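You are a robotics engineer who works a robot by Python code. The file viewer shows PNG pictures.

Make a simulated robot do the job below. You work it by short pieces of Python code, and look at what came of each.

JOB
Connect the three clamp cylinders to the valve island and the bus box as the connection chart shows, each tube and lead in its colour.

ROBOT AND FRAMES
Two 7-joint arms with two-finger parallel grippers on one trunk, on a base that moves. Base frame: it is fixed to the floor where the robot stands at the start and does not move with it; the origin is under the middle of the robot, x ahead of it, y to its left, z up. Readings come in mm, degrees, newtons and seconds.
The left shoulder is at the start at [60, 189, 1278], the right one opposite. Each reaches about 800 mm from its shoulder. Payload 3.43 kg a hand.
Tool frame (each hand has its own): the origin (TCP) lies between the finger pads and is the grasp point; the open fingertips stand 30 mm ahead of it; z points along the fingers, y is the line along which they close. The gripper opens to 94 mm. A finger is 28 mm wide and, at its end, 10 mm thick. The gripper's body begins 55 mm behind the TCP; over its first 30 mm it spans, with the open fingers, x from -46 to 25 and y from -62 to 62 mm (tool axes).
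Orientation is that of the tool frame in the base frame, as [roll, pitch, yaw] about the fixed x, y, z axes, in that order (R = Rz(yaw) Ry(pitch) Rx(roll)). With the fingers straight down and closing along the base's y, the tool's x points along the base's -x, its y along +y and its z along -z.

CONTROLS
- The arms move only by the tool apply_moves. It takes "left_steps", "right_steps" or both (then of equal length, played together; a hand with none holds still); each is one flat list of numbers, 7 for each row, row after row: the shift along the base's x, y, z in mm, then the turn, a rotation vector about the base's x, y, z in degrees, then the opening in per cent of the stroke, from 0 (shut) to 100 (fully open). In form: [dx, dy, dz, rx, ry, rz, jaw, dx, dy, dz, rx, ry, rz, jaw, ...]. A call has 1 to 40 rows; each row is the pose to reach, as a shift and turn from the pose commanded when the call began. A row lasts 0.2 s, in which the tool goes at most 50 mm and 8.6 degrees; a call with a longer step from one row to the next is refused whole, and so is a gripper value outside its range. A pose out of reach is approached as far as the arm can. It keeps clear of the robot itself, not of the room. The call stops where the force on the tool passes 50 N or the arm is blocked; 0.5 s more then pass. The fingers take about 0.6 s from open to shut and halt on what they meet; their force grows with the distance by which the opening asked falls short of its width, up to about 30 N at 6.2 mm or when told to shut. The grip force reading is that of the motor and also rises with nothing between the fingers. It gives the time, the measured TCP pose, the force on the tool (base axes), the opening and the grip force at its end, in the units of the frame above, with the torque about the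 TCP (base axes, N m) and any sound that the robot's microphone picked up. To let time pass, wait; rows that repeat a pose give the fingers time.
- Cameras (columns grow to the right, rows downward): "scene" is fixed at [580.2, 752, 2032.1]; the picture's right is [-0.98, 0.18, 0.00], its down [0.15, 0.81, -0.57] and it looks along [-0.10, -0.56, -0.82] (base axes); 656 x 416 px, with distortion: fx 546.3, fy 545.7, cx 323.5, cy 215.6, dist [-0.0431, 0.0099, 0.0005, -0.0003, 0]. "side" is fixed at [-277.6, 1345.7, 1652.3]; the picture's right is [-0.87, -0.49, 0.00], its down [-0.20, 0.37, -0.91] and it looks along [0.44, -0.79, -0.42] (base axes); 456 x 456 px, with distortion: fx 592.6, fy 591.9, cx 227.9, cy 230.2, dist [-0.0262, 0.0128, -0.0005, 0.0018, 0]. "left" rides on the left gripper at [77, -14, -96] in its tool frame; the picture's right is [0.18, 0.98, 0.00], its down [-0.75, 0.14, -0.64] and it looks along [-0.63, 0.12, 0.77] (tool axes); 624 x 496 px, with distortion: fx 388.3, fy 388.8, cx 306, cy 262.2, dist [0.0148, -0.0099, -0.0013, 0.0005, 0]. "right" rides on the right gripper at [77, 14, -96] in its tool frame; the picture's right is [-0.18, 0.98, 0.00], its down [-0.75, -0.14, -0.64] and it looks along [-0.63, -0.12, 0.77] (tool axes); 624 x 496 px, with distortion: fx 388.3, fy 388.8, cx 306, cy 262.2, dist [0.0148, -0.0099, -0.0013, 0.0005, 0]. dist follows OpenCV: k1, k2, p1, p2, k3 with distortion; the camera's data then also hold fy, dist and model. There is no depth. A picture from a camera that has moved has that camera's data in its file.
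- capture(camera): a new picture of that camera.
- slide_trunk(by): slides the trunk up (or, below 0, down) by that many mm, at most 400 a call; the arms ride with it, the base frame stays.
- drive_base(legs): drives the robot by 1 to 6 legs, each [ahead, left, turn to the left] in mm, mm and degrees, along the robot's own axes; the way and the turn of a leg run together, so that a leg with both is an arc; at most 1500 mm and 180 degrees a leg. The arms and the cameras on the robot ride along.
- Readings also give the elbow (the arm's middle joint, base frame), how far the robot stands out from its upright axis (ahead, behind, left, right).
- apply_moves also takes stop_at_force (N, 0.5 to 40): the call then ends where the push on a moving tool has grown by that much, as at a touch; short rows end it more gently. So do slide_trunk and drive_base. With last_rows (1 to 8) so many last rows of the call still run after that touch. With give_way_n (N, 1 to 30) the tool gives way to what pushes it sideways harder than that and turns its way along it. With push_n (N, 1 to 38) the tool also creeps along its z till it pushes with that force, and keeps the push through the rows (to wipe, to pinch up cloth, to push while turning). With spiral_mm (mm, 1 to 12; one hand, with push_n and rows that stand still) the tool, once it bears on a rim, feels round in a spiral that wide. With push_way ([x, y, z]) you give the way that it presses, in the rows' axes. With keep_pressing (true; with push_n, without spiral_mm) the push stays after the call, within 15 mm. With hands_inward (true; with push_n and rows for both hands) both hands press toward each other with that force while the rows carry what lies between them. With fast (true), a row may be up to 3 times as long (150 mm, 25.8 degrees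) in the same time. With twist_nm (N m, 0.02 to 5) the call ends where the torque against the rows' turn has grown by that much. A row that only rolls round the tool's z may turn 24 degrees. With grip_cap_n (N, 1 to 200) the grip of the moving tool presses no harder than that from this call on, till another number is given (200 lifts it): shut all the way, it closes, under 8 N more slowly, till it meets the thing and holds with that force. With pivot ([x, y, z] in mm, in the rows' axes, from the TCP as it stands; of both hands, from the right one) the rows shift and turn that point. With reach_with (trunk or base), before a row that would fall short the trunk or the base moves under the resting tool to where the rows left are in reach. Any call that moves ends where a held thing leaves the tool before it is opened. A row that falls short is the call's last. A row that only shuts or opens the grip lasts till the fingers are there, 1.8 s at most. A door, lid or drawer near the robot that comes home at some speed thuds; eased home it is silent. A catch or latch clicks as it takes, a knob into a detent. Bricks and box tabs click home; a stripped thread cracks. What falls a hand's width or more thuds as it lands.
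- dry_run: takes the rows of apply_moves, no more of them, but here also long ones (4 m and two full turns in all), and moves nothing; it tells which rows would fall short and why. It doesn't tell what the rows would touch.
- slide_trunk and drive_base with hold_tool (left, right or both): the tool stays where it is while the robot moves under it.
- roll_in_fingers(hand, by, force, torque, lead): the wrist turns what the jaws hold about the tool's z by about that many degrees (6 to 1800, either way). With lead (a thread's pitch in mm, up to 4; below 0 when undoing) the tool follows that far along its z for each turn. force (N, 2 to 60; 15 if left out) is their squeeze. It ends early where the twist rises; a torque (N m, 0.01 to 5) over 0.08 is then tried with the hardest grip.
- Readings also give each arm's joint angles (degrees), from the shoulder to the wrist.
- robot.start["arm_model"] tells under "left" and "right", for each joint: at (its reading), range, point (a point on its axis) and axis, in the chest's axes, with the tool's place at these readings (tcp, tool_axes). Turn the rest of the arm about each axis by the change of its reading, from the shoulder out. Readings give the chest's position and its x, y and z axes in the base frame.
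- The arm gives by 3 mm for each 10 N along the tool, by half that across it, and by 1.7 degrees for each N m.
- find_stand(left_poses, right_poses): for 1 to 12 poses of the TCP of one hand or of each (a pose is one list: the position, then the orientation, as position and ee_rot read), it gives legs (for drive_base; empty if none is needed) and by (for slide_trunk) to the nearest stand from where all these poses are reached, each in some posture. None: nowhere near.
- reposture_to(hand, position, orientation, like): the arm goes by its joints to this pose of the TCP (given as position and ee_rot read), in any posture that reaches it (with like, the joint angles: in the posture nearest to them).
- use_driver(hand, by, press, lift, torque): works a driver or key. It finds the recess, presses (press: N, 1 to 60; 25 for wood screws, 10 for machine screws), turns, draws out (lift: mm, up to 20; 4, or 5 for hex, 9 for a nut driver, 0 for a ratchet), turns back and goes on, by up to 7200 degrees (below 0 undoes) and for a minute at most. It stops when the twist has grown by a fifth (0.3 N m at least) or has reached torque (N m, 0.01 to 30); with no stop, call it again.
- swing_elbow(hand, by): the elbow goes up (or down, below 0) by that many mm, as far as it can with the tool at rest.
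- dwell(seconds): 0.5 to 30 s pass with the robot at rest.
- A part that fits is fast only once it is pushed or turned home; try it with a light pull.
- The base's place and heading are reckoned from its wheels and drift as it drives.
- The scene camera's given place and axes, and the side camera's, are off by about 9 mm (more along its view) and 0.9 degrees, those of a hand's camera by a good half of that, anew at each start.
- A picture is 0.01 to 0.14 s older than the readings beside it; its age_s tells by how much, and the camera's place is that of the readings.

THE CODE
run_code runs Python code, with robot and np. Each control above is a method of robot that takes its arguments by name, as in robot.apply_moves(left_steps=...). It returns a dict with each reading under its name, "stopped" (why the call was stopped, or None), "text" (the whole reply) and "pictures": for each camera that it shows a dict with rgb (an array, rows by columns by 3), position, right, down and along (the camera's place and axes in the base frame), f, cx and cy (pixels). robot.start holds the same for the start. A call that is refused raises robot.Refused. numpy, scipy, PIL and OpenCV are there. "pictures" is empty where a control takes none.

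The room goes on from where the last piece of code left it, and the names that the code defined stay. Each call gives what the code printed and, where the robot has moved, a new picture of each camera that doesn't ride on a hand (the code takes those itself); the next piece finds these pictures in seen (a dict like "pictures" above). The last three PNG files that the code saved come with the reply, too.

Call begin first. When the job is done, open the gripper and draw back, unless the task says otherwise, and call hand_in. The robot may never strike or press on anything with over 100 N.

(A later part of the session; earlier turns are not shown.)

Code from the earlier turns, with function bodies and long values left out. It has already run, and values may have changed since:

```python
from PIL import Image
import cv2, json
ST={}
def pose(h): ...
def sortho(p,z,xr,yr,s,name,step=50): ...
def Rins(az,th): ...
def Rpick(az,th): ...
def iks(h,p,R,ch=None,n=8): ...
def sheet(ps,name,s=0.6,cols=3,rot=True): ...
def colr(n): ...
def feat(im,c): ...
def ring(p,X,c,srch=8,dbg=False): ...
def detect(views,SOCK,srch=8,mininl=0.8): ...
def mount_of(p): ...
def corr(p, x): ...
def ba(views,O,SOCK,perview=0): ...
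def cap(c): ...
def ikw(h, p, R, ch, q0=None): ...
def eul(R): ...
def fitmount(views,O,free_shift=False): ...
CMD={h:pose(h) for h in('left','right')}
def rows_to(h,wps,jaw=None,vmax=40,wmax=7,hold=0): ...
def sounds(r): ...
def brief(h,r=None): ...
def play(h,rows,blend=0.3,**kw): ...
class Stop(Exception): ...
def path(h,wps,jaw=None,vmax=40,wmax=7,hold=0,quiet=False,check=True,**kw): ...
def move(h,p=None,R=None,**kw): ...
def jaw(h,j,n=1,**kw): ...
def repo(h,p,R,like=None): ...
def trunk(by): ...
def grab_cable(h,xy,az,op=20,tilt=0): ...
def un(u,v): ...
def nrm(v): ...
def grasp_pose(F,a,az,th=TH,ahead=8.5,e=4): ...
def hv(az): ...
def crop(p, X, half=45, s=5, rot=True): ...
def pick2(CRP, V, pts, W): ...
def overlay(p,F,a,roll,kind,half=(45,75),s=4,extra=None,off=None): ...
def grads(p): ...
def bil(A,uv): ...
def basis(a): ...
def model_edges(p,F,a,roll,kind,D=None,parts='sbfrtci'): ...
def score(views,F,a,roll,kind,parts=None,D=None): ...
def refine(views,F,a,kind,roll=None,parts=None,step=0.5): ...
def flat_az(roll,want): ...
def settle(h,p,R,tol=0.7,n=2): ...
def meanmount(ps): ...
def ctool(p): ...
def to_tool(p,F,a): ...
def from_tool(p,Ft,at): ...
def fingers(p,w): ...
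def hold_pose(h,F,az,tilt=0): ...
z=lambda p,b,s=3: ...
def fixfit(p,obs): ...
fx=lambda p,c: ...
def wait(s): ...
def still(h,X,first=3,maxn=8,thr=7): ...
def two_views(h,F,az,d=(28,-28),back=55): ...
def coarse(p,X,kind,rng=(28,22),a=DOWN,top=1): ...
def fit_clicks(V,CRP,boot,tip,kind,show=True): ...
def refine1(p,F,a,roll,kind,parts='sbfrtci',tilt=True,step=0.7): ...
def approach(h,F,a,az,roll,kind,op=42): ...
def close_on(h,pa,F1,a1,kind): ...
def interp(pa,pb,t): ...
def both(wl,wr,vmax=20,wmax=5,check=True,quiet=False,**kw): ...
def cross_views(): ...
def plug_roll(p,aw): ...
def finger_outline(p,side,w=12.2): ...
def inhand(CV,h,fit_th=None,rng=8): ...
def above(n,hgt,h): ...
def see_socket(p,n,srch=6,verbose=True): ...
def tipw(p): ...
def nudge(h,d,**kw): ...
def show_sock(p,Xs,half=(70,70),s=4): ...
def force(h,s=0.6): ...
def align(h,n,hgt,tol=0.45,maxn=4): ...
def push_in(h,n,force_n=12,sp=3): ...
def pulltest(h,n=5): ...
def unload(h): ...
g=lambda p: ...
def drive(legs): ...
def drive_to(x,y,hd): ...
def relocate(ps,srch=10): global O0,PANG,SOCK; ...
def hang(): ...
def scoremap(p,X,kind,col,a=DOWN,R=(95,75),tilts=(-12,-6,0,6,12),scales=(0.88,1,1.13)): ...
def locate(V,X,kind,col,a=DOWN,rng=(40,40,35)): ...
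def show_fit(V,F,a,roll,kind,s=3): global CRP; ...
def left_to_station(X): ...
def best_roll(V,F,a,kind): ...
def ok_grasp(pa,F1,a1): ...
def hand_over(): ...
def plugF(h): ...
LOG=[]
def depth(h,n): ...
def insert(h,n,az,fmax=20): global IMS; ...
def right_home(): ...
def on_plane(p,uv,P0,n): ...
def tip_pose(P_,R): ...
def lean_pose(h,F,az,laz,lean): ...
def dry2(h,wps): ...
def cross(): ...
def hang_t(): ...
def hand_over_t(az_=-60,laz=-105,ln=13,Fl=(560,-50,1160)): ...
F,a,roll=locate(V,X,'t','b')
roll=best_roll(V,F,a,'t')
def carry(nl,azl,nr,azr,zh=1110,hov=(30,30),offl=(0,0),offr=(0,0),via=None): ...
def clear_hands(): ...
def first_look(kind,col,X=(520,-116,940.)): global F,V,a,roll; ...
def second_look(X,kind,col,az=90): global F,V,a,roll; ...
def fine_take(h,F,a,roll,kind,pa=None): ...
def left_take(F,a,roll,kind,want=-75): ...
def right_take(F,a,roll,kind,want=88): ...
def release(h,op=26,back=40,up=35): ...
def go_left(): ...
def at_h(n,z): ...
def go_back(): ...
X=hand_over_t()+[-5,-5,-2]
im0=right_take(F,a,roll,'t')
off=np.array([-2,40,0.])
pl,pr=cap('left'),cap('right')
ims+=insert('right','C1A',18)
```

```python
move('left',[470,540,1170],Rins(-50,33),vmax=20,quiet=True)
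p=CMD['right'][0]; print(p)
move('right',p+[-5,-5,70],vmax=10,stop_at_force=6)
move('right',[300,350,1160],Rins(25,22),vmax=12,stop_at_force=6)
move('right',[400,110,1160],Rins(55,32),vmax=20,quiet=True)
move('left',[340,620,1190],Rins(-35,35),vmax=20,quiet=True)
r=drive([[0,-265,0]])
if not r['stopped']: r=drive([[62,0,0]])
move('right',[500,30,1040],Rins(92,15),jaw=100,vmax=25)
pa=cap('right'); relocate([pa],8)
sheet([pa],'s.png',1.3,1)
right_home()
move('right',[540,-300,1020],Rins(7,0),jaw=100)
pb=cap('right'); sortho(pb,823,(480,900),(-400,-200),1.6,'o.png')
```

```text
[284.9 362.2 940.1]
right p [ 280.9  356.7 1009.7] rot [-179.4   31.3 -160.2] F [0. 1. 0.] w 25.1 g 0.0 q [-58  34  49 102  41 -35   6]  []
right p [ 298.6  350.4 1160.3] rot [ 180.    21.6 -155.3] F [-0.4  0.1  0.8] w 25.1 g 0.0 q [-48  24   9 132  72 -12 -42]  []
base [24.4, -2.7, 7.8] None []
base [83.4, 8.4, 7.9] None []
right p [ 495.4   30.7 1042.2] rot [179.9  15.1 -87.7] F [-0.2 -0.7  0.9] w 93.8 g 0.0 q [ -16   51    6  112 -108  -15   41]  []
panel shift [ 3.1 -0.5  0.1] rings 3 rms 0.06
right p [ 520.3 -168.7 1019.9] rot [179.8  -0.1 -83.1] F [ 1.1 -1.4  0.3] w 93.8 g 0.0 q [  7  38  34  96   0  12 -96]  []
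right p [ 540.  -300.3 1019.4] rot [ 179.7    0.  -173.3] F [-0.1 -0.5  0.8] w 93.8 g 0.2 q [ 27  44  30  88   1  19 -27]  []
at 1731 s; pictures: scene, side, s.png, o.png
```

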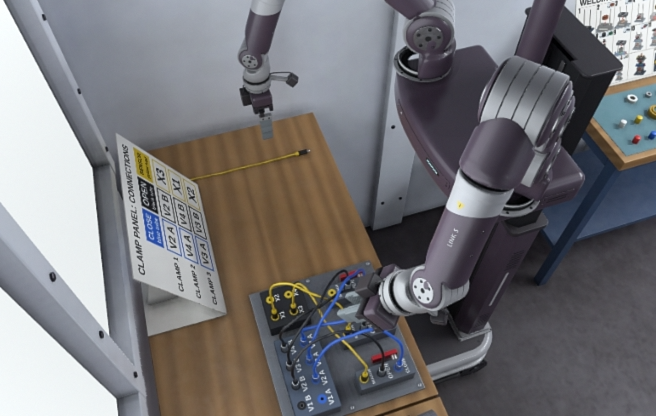

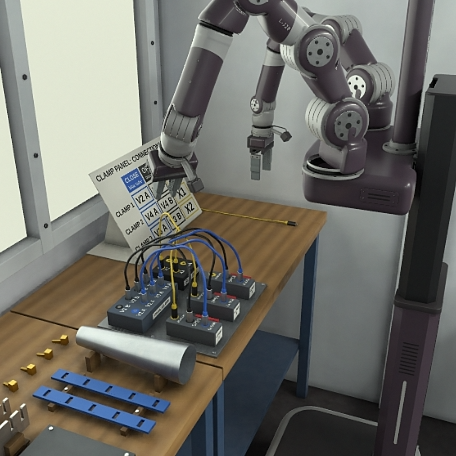

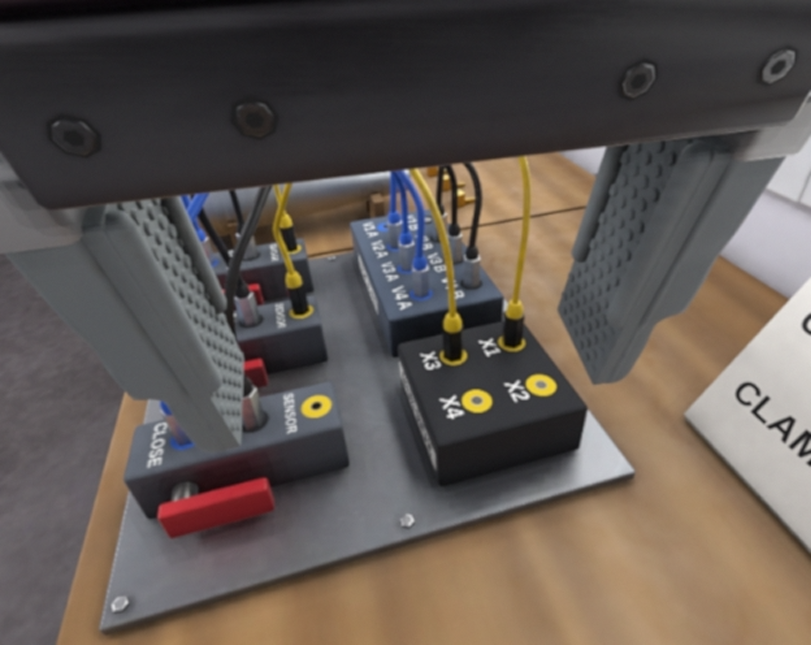

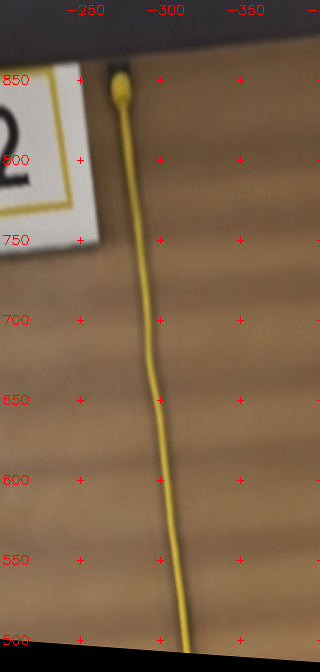

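```python
move('left',[400,410,1250],vmax=25,quiet=True)
move('right',[560,-300,1060],Rins(7,0),jaw=20,quiet=True)
trunk(1275-ST['chest position'][2])
pa,pb=grab_cable('right',[645,-299],8)
move('right',pose('right')[0]+[0,0,40],vmax=10)
if ST['right_gripper_width']<2: raise Stop('nothing held')
move('right',[620,-300,1060],vmax=10,quiet=True)
move('right',[560,-250,1150],vmax=10,quiet=True)
move('right',[530,-190,1160],Rins(97,0),vmax=8,wmax=3,hold=2)
wait(5)
ims=first_look('y','y',(521,-126,939.))
sheet(ims,'s.png',0.8,2,False)
```

```text
chest [83.5, 7.4, 1273.5] None
right p [ 645.7 -299.9  849.1] rot [-179.9   -0.2 -172. ] F [-0.3 -0.1  0. ] w 18.7 g 0.2 q [ 23  78  17  51   0  35 -23] STOP stopped in row 9 (right hand): the force on the tool changed by as much as was asked; the commanded pose now lies on the row's line, as far along as t []
right p [ 645.  -299.2  849.4] rot [-179.9   -0.3 -172. ] F [ 0.1 -0.2 -0.3] w 3.5 g 30.3 q [ 23  78  17  51   0  35 -23]  []
right p [ 643.9 -298.3  891.5] rot [-179.9   -0.3 -172. ] F [-0.5  0.3  0.6] w 3.5 g 30.2 q [ 23  70  18  57   0  35 -23]  []
right p [ 530.1 -189.  1161.6] rot [180.    0.4 -83.4] F [ 0.4 -0.3 -0.3] w 3.5 g 29.7 q [  11   12   23  102    1   43 -100]  []
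left p [ 479.4  -45.5 1081.6] rot [179.8  31.8 130.2] F [ 1.1  0.2 -0.3] w 94.0 g 0.0 q [-38  22  29 108 -48 -14  30]  []
still after 2 3.8; still after 1 3.8; coarse 0.8 [ 522. -130.  937.] F [ 522.  -127.5  938.2] a [ -3.7   4.8 -99.8] roll 18.3 score 0.67
20
at 1787 s; pictures: scene, side, s.png
```

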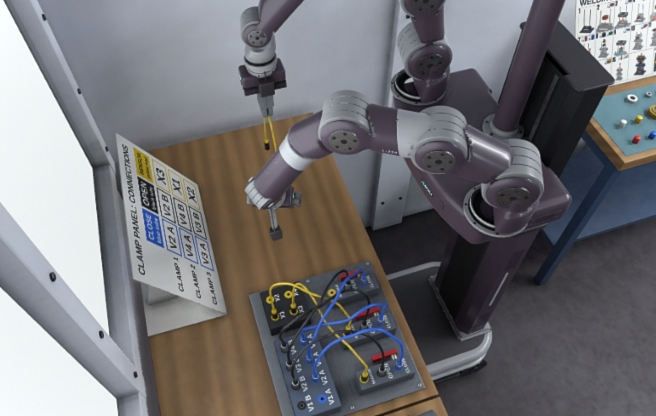

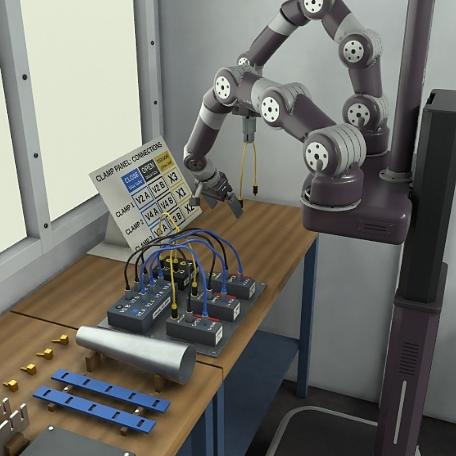

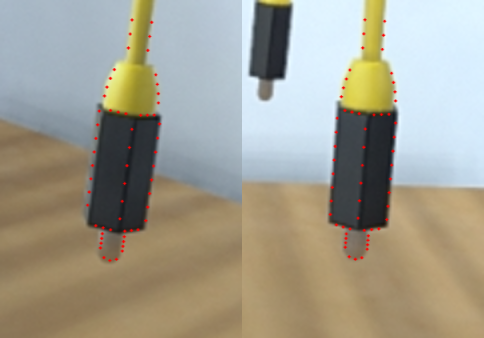

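```python
im0=left_take(F,a,roll,'y',want=-85)
Fl,hd=hand_over()
X=Fl+[19,-64,-291]; wait(10)
sheet([im0]+second_look(X,'y','y',az=80),'s.png',0.7,3,False)
```

```text
az -100
left p [ 525.8 -116.3  974.2] rot [-177.1   29.9   81.6] F [-0.1  0.   0.5] w 39.8 g 0.0 q [ -35   66    4   77 -128  -38   65]  
still after 2 5.5; in tool [ 8.4 -0.9 37.9] [53.3 -0.1 84.6] score 0.68 clear 3.7
in tool [ 8.4 -0.9 37.9] score 0.68 clear 3.7
left p [ 525.7 -117.5  974.6] rot [-176.9   29.7   81.6] F [-0.4  0.   0.5] w 11.8 g 29.0 q [ -35   66    4   77 -128  -38   65]  []
left p [ 514.1  -46.4 1188.9] rot [180.   19.4 115.1] F [-0.7 -0.7 -0.5] w 11.8 g 29.5 q [ -35   31   -5  105 -159  -34  126]  []
right p [ 530.2 -189.9 1160.6] rot [179.8   0.3 -83. ] F [-1.  -0.6 -0.4] w 37.1 g 0.1 q [  11   11   23  102    0   43 -100]  []
chest [86.1, 5.1, 1345.2] None
right p [ 489.8 -269.5 1021.1] rot [ 179.8   32.1 -125.2] F [ 0.6 -0.9  0.1] w 37.1 g 0.1 q [ 44  51  20 110 -90 -32  -1]  []
left plug [ 515.5  -51.1 1221. ]
still after 7 3.2; still after 0 2.4; coarse 0.82 [ 537.5 -112.1  931. ] F [ 537.1 -113.   931.1] a [   0.7   -0.1 -100. ] roll 47.5 score 0.58
48 [ 534.5 -115.1  930. ]
at 1854 s; pictures: scene, side, s.png
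```

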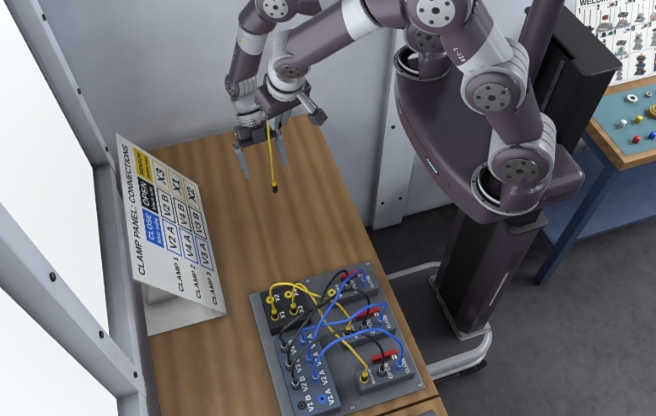

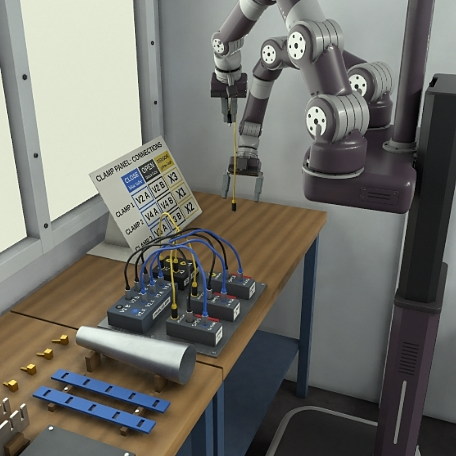

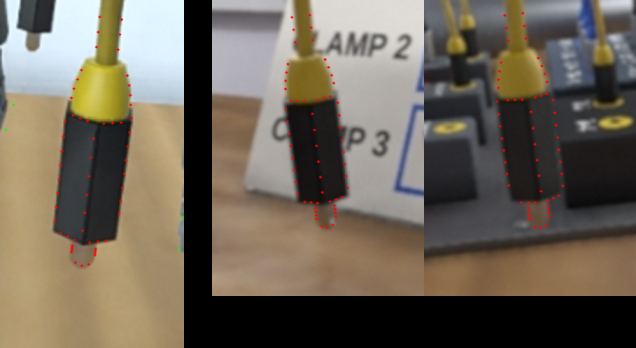

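```python
im0=right_take(F,a,roll,'y',want=95)
CV,ims=cross()
sheet([im0]+ims,'s2.png',0.7,5,False)
both([hold_pose('left',[490,50,1000],0),hold_pose('left',[455,100,990],50),hold_pose('left',[448,125,950],80)],
     [hold_pose('right',[590,-70,1000],75),hold_pose('right',[610,30,990],100),hold_pose('right',[600,110,950],108)],vmax=12,wmax=4)
sheet([cap('left'),cap('right')],'s.png',0.9,2)
```

```text
az 108
right p [ 541.5 -125.9  967.2] rot [-179.6   32.   -71.6] F [-0.2 -0.3  0.4] w 39.9 g 0.0 q [  16   70    8   89 -131  -39   18]  
still after 1 3.6; in tool [ 8.   1.2 39.3] [53.2  0.6 84.7] score 0.59 clear 4.7
in tool [ 8.   1.2 39.3] score 0.59 clear 4.7
right p [ 541.6 -124.5  967.2] rot [-179.7   32.1  -71.8] F [-0.1  0.4  0.6] w 11.8 g 29.9 q [  16   70    8   88 -131  -39   18]  []
left p [ 531.3   -8.7 1036.8] rot [179.9  32.  134.9] F [ 0.7  0.1 -0.2] w 11.8 g 30.1 q [-30  28  65  66 -53 -15  32]  []
right p [ 531.9 -155.3 1036.3] rot [ 179.8   31.9 -134.7] F [-0.2 -1.  -1.9] w 11.8 g 30.0 q [ 20  42  32 109 -54 -33  -4]  
left x [-1.3  0.1  0.5 -0.1  1.6 -0. ] score 0.58 F [ 9.1  0.5 36.7] th 32.2 ay -0.0 clear 3.0
right x [ 0.6 -0.4  0.2  0.  -1.2  0. ] score 0.7 F [ 7.5  0.2 39.6] th 32.1 ay 0.0 clear 4.7
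left p [446.6 115.1 985.7] rot [ 179.6   32.4 -100.3] F [-0.5  0.   0.5] w 11.8 g 30.0 q [-40  47  46  74 128 -39 -19]  []
right p [606.1  95.4 987.9] rot [179.8  32.2 -72.2] F [ 0.4  0.7 -1.3] w 11.8 g 30.1 q [ -12   81   -2   67 -130  -44   51]
at 1880 s; pictures: scene, side, s2.png, s.png
```

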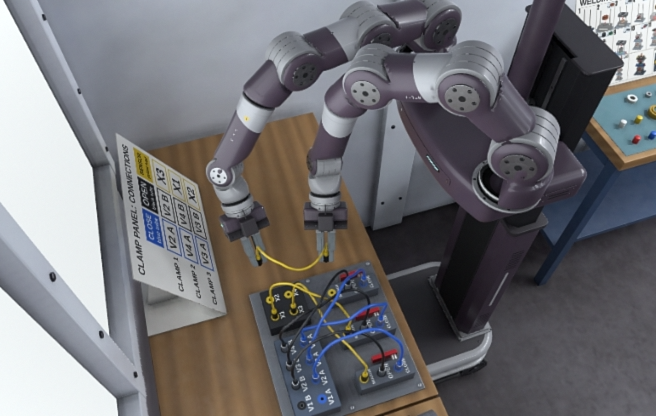

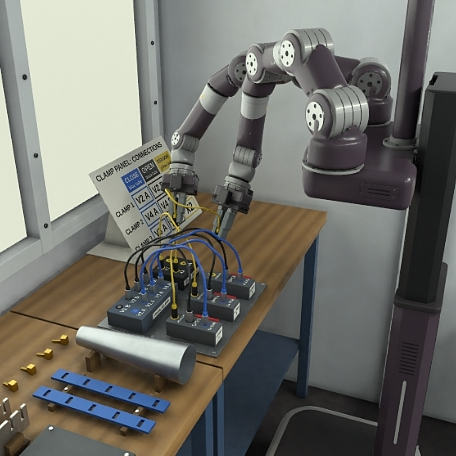

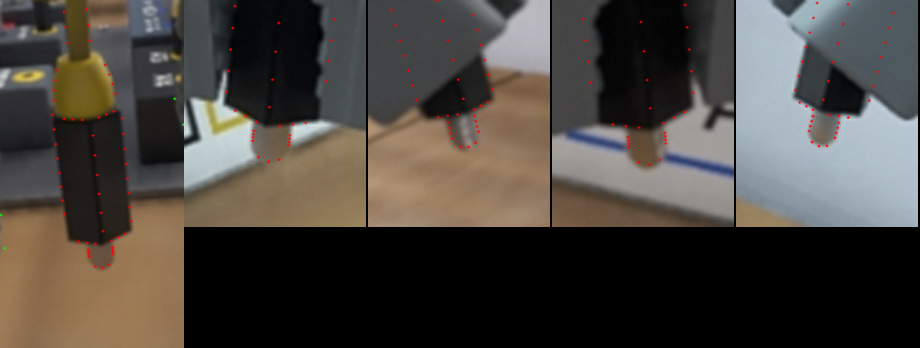

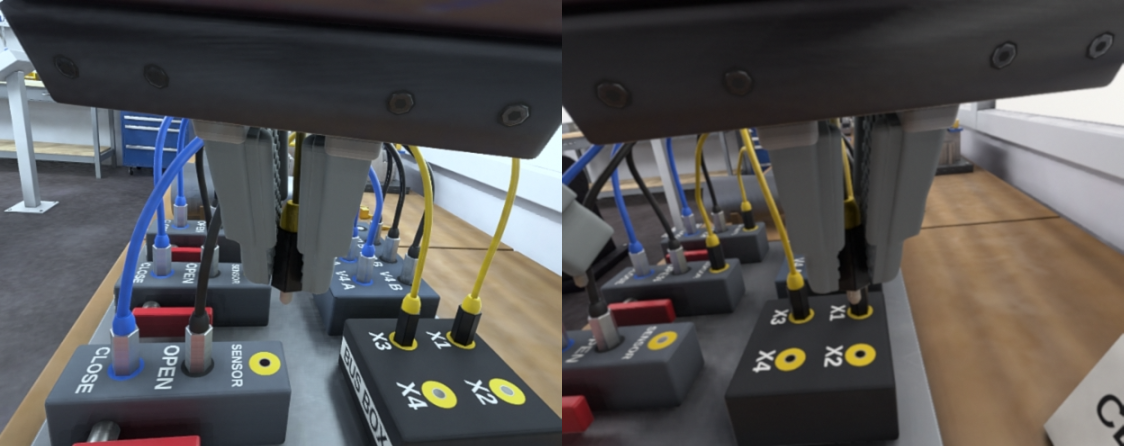

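```python
both([hold_pose('left',above('C3S',28,'left'),88)],[hold_pose('right',above('X2',28,'right'),104)],vmax=8,stop_at_force=8)
ims=insert('right','X2',104)
move('right',CMD['right'][0]+[0,-60,50],vmax=12)
ims+=insert('left','C3S',88)
sheet(ims,'s.png',1,3,False)
move('left',CMD['left'][0]+[0,-50,60],vmax=12)
print(LOG)
```

```text
left p [443.3 158.8 942.5] rot [179.6  32.2 -92.3] F [ 0.5  0.1 -0.5] w 11.8 g 29.5 q [-33  55  47  69 125 -37 -15]  []
right p [596.5 146.9 944.2] rot [179.9  32.1 -75.8] F [ 0.8 -0.4  0.2] w 11.8 g 30.1 q [ -18   91   -3   58 -127  -41   58]  
 rings [('X4', [-1.6, 0.4]), ('X2', [-1.6, 0.3])] shift [-1.6  0.3 -0. ]
 off [ 1.4 -0.1  6.7] off [-0.3 -0.1  0.4]
 rings [('X4', [-2.2, 1.4]), ('X2', [-1.9, 1.4])] shift [-1.9  0.9  0.4]
 off [-0.3 -0.2  5.4] off [-0.1 -0.3  0.3]
right p [595.4 147.  905.7] rot [179.5  33.8 -75.6] F [ 0.5 -0.3  0.3] w 11.8 g 29.9 q [ -17  101   -4   47 -128  -44   59] STOP stopped in row 2 (right hand): it sank and bears again, or is held from two sides; the commanded pose is now the measured one ['heard: snap']
['right_mean force: [-0.36, -0.73, 6.8]', 'the right tool went since the first touch: [0.5, -1.1, -6.7]']
tip-socket [-0.7  1.  -9.6]
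pull test True 0.1 []
right p [595.8 147.5 905.7] rot [179.5  33.8 -75.6] F [ 0.3  0.3 -0.5] w 24.9 g 0.1 q [ -17  101   -4   47 -128  -44   59]  []
right p [604.2  48.9 989.6] rot [179.5  33.8 -75.7] F [ 0.4 -0.1 -0.7] w 24.9 g 0.0 q [  -6   77    3   72 -126  -44   44]  []
 rings [('C3S', [-0.3, -1.1])] shift [-0.3 -1.  -0.1]
 off [1.3 2.8 6.3] off [ 0.1 -1.7  0.8]
 rings [('C3S', [1.0, -0.9])] shift [ 1.  -0.8 -0. ]
 off [ 0.1 -1.7  5.8] off [ 0.2 -0.4  1.4]
left p [443.8 157.3 904. ] rot [179.6  33.5 -92.3] F [-1.4 -1.7 -1.5] w 11.8 g 29.9 q [-34  64  45  62 125 -38 -13] STOP stopped in row 2 (left hand): it sank and bears again, or is held from two sides; the commanded pose is now the measured one ['heard: snap']
['left_mean force: [0.09, 0.76, 6.04]', 'the left tool went since the first touch: [0.1, -0.7, -7.1]']
no rings
tip-socket [-0.5 -0.2 -9.4]
pull test True 0.0 []
left p [444.6 156.6 905. ] rot [179.9  33.3 -92.1] F [-0.2  0.2  1.1] w 25.0 g 0.1 q [-34  64  45  62 125 -38 -13]  []
left p [ 442.4   65.9 1000.2] rot [180.   33.3 -92. ] F [ 0.3 -0.5  0.3] w 25.0 g 0.0 q [-46  52  38  71 142 -46 -21]  []
['C2S', 'X1', 'V4B', 'C2B', 'V4A', 'C2A', 'V3B', 'C3B', 'V3A', 'C3A', 'V2B', 'C1B', 'V2A', 'C1A', 'X2', 'C3S']
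at 1911 s; pictures: scene, side, s.png
```

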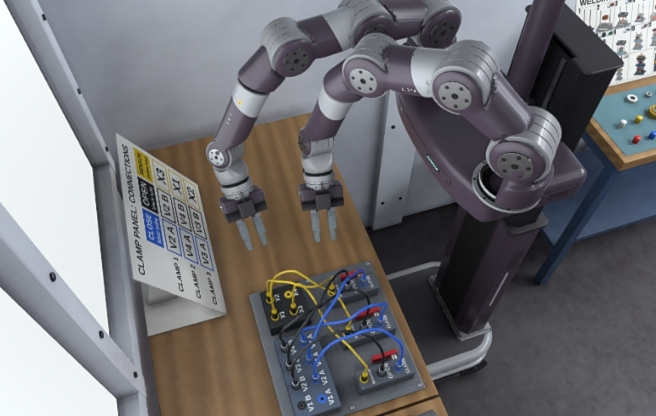

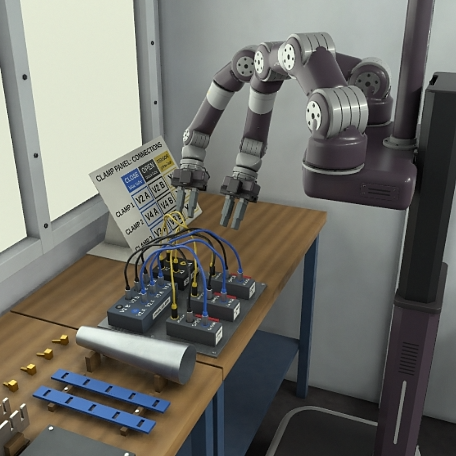

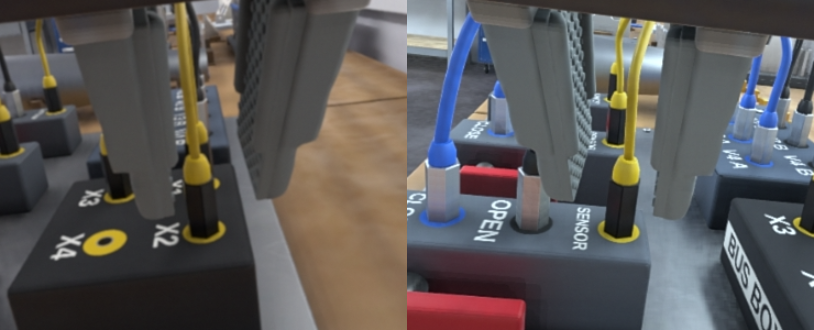

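```python
move('right',[560,-150,1060],Rins(80,32),jaw=100,vmax=25,quiet=True)
move('left',[470,60,1000],Rins(92,22),jaw=100,vmax=15,hold=1,quiet=True)
i1=cap('left')
move('left',[470,40,1160],Rins(60,32),vmax=20,quiet=True)
move('left',[470,150,1180],Rins(0,32),vmax=20,quiet=True)
repo('left',[420,270,1160],Rins(7,-8),[10,25,20,105,0,40,0])
i2=cap('left')
move('left',[480,440,1170],Rins(-20,25),vmax=20,quiet=True)
repo('left',[480,480,1130],Rins(-75,28),[40,60,0,80,-145,-58,45])
move('left',[480,480,1010],Rins(-85,22),vmax=15,hold=1)
i3=cap('left')
for k,p in enumerate((i1,i2,i3)): Image.fromarray(cv2.resize(p['rgb'][::-1,::-1][110:],None,fx=2,fy=2,interpolation=cv2.INTER_CUBIC)).save(f'f{k}.png')
```

```text
left p [ 420.3  269.1 1158.8] rot [ 180.   -8. -173.] F [-0.2 -0.2 -0.2] w 93.9 g 0.1 q [  5  16  32 106  -1  34  -4]  []
left p [ 482.2  480.  1130.1] rot [-180.    27.9  105. ] F [ 0.4 -0.2  0. ] w 93.9 g 0.0 q [  40   60    0   78 -153  -61   40]  []
left p [ 480.   479.1 1010.3] rot [180.   22.   94.9] F [0.5 0.6 0.4] w 93.9 g 0.1 q [  37   75    3   67 -158  -52   34]  []
at 1930 s; pictures: scene, side, f0.png, f1.png, f2.png
```

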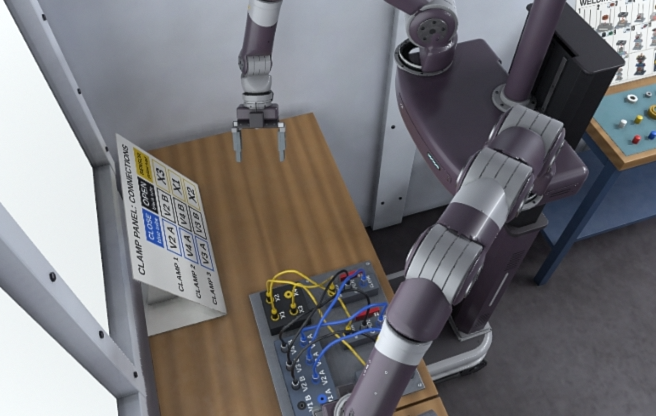

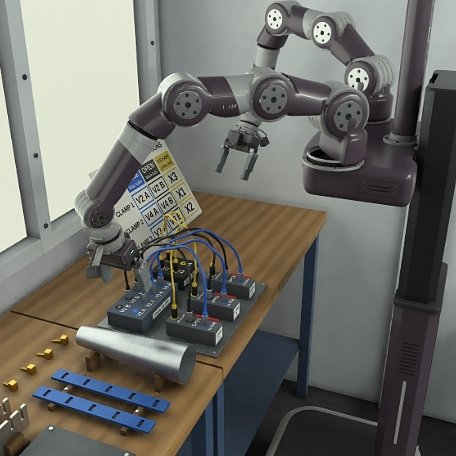

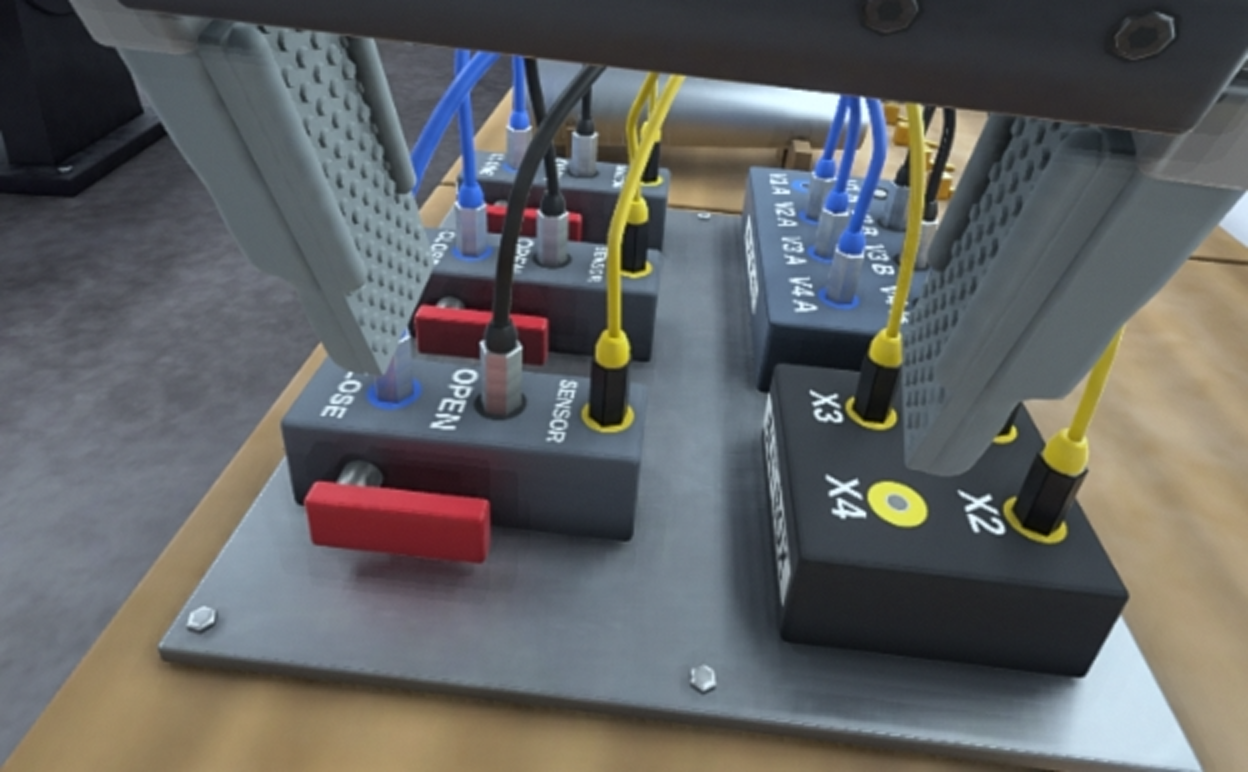

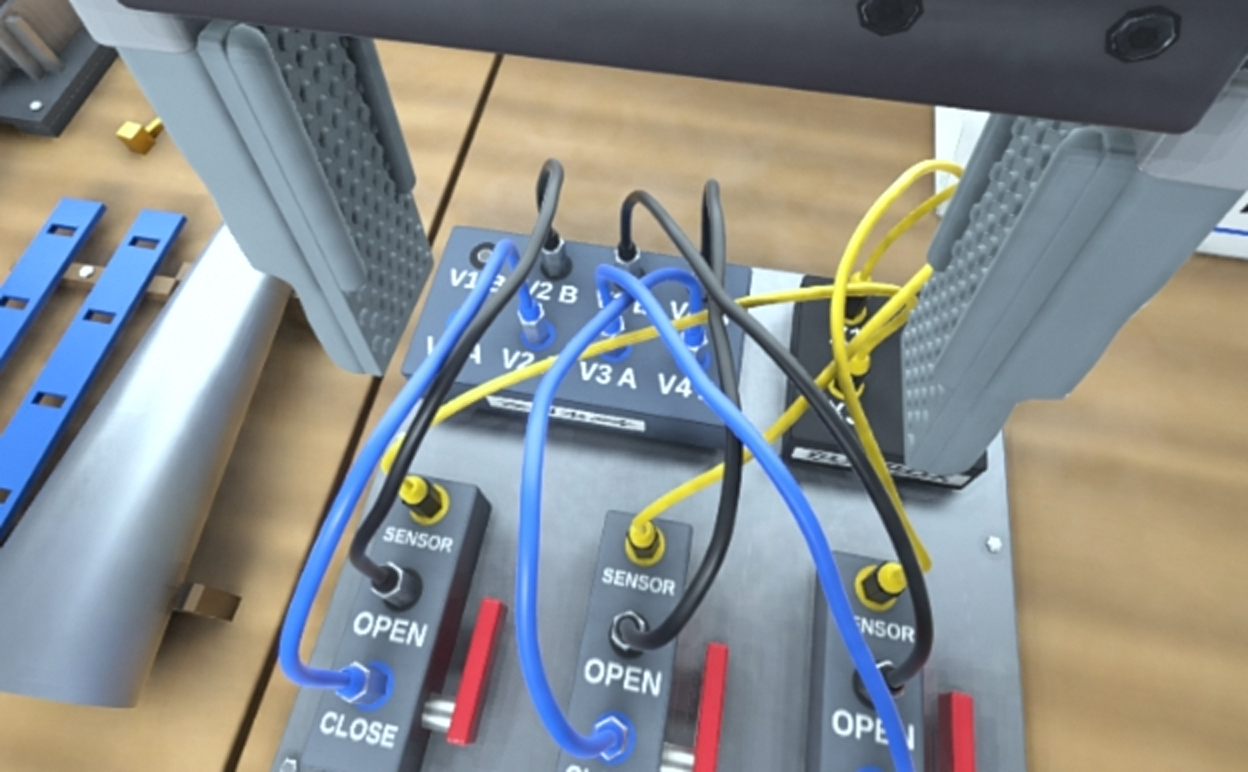

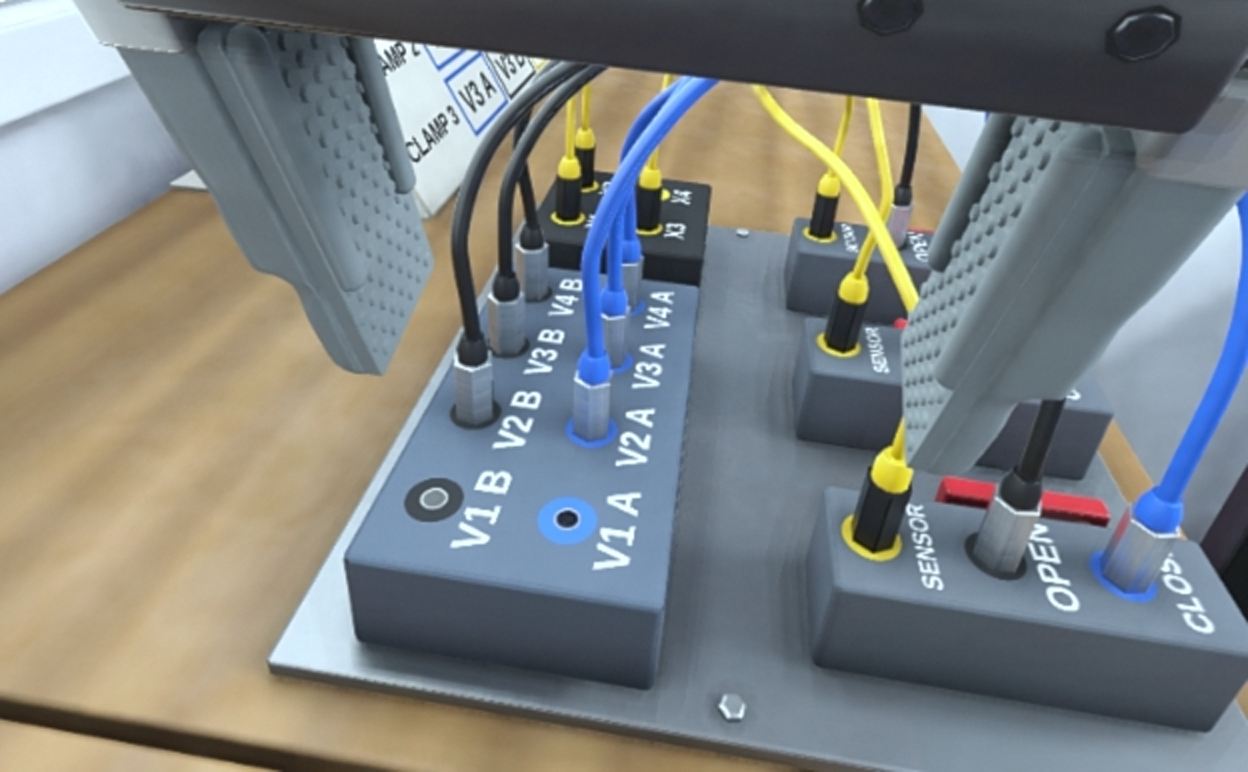

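```python
move('left',[460,520,1180],Rins(-60,32),vmax=20,quiet=True)
move('left',[380,540,1230],Rins(-35,35),vmax=20)
move('right',[480,-220,1120],Rins(60,32),vmax=25)
wait(5)
sc=cap('scene'); sd=cap('side')
sheet([z(sc,(230,250,440,416),3),z(sd,(70,195,280,361),3)],'s.png',1,2,False)
```

```text
left p [ 379.4  540.3 1229.7] rot [-179.7   35.3  145.1] F [-0.5 -0.8  0.4] w 93.9 g 0.1 q [  60   38    5   96 -139  -58   49]  []
right p [ 477.8 -220.1 1117.9] rot [ 180.    32.  -119.9] F [0.6 0.5 0. ] w 93.7 g 0.1 q [ 37  29  29 116 -99 -32  12]  []
at 1941 s; pictures: scene, side, s.png
```

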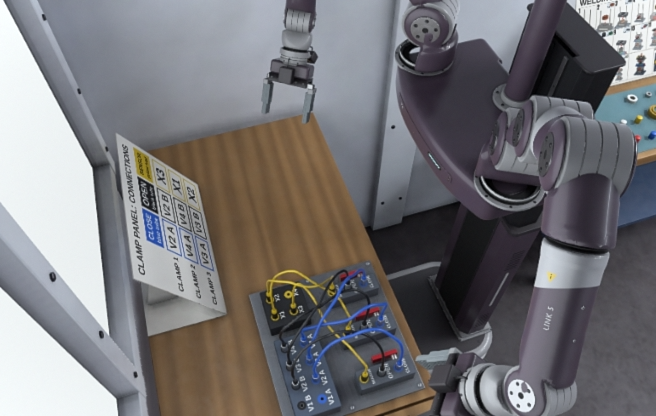

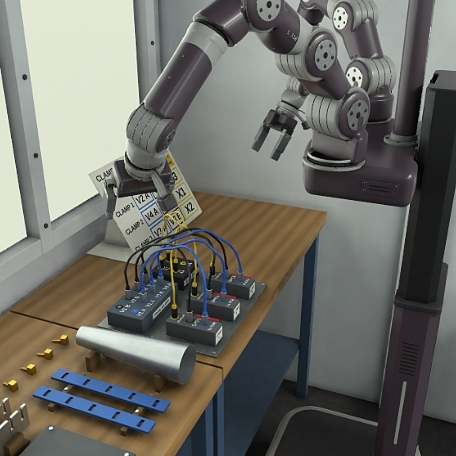

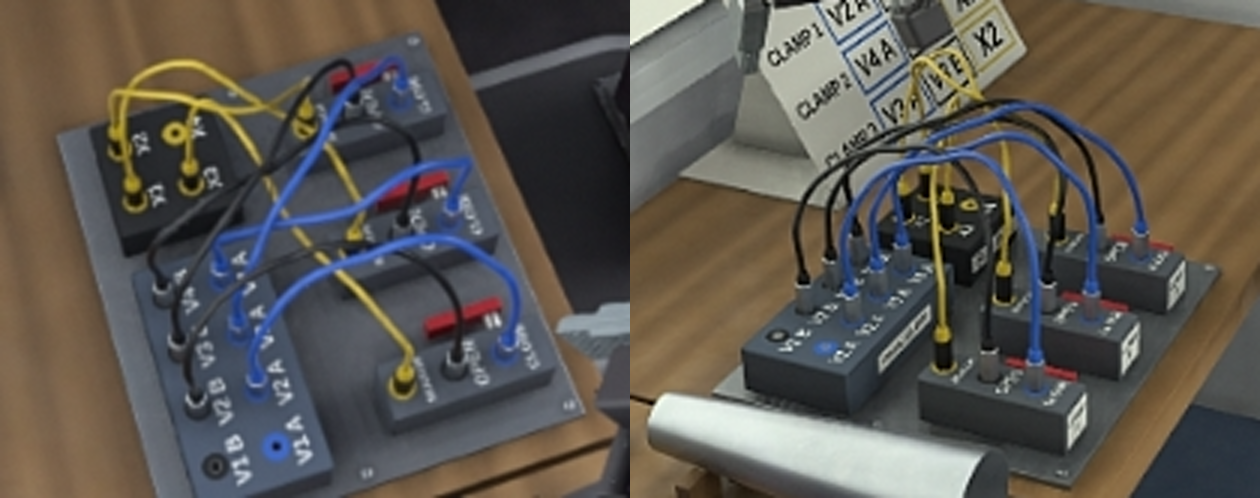

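Request:
hand_in()

```text
Handed in.
```

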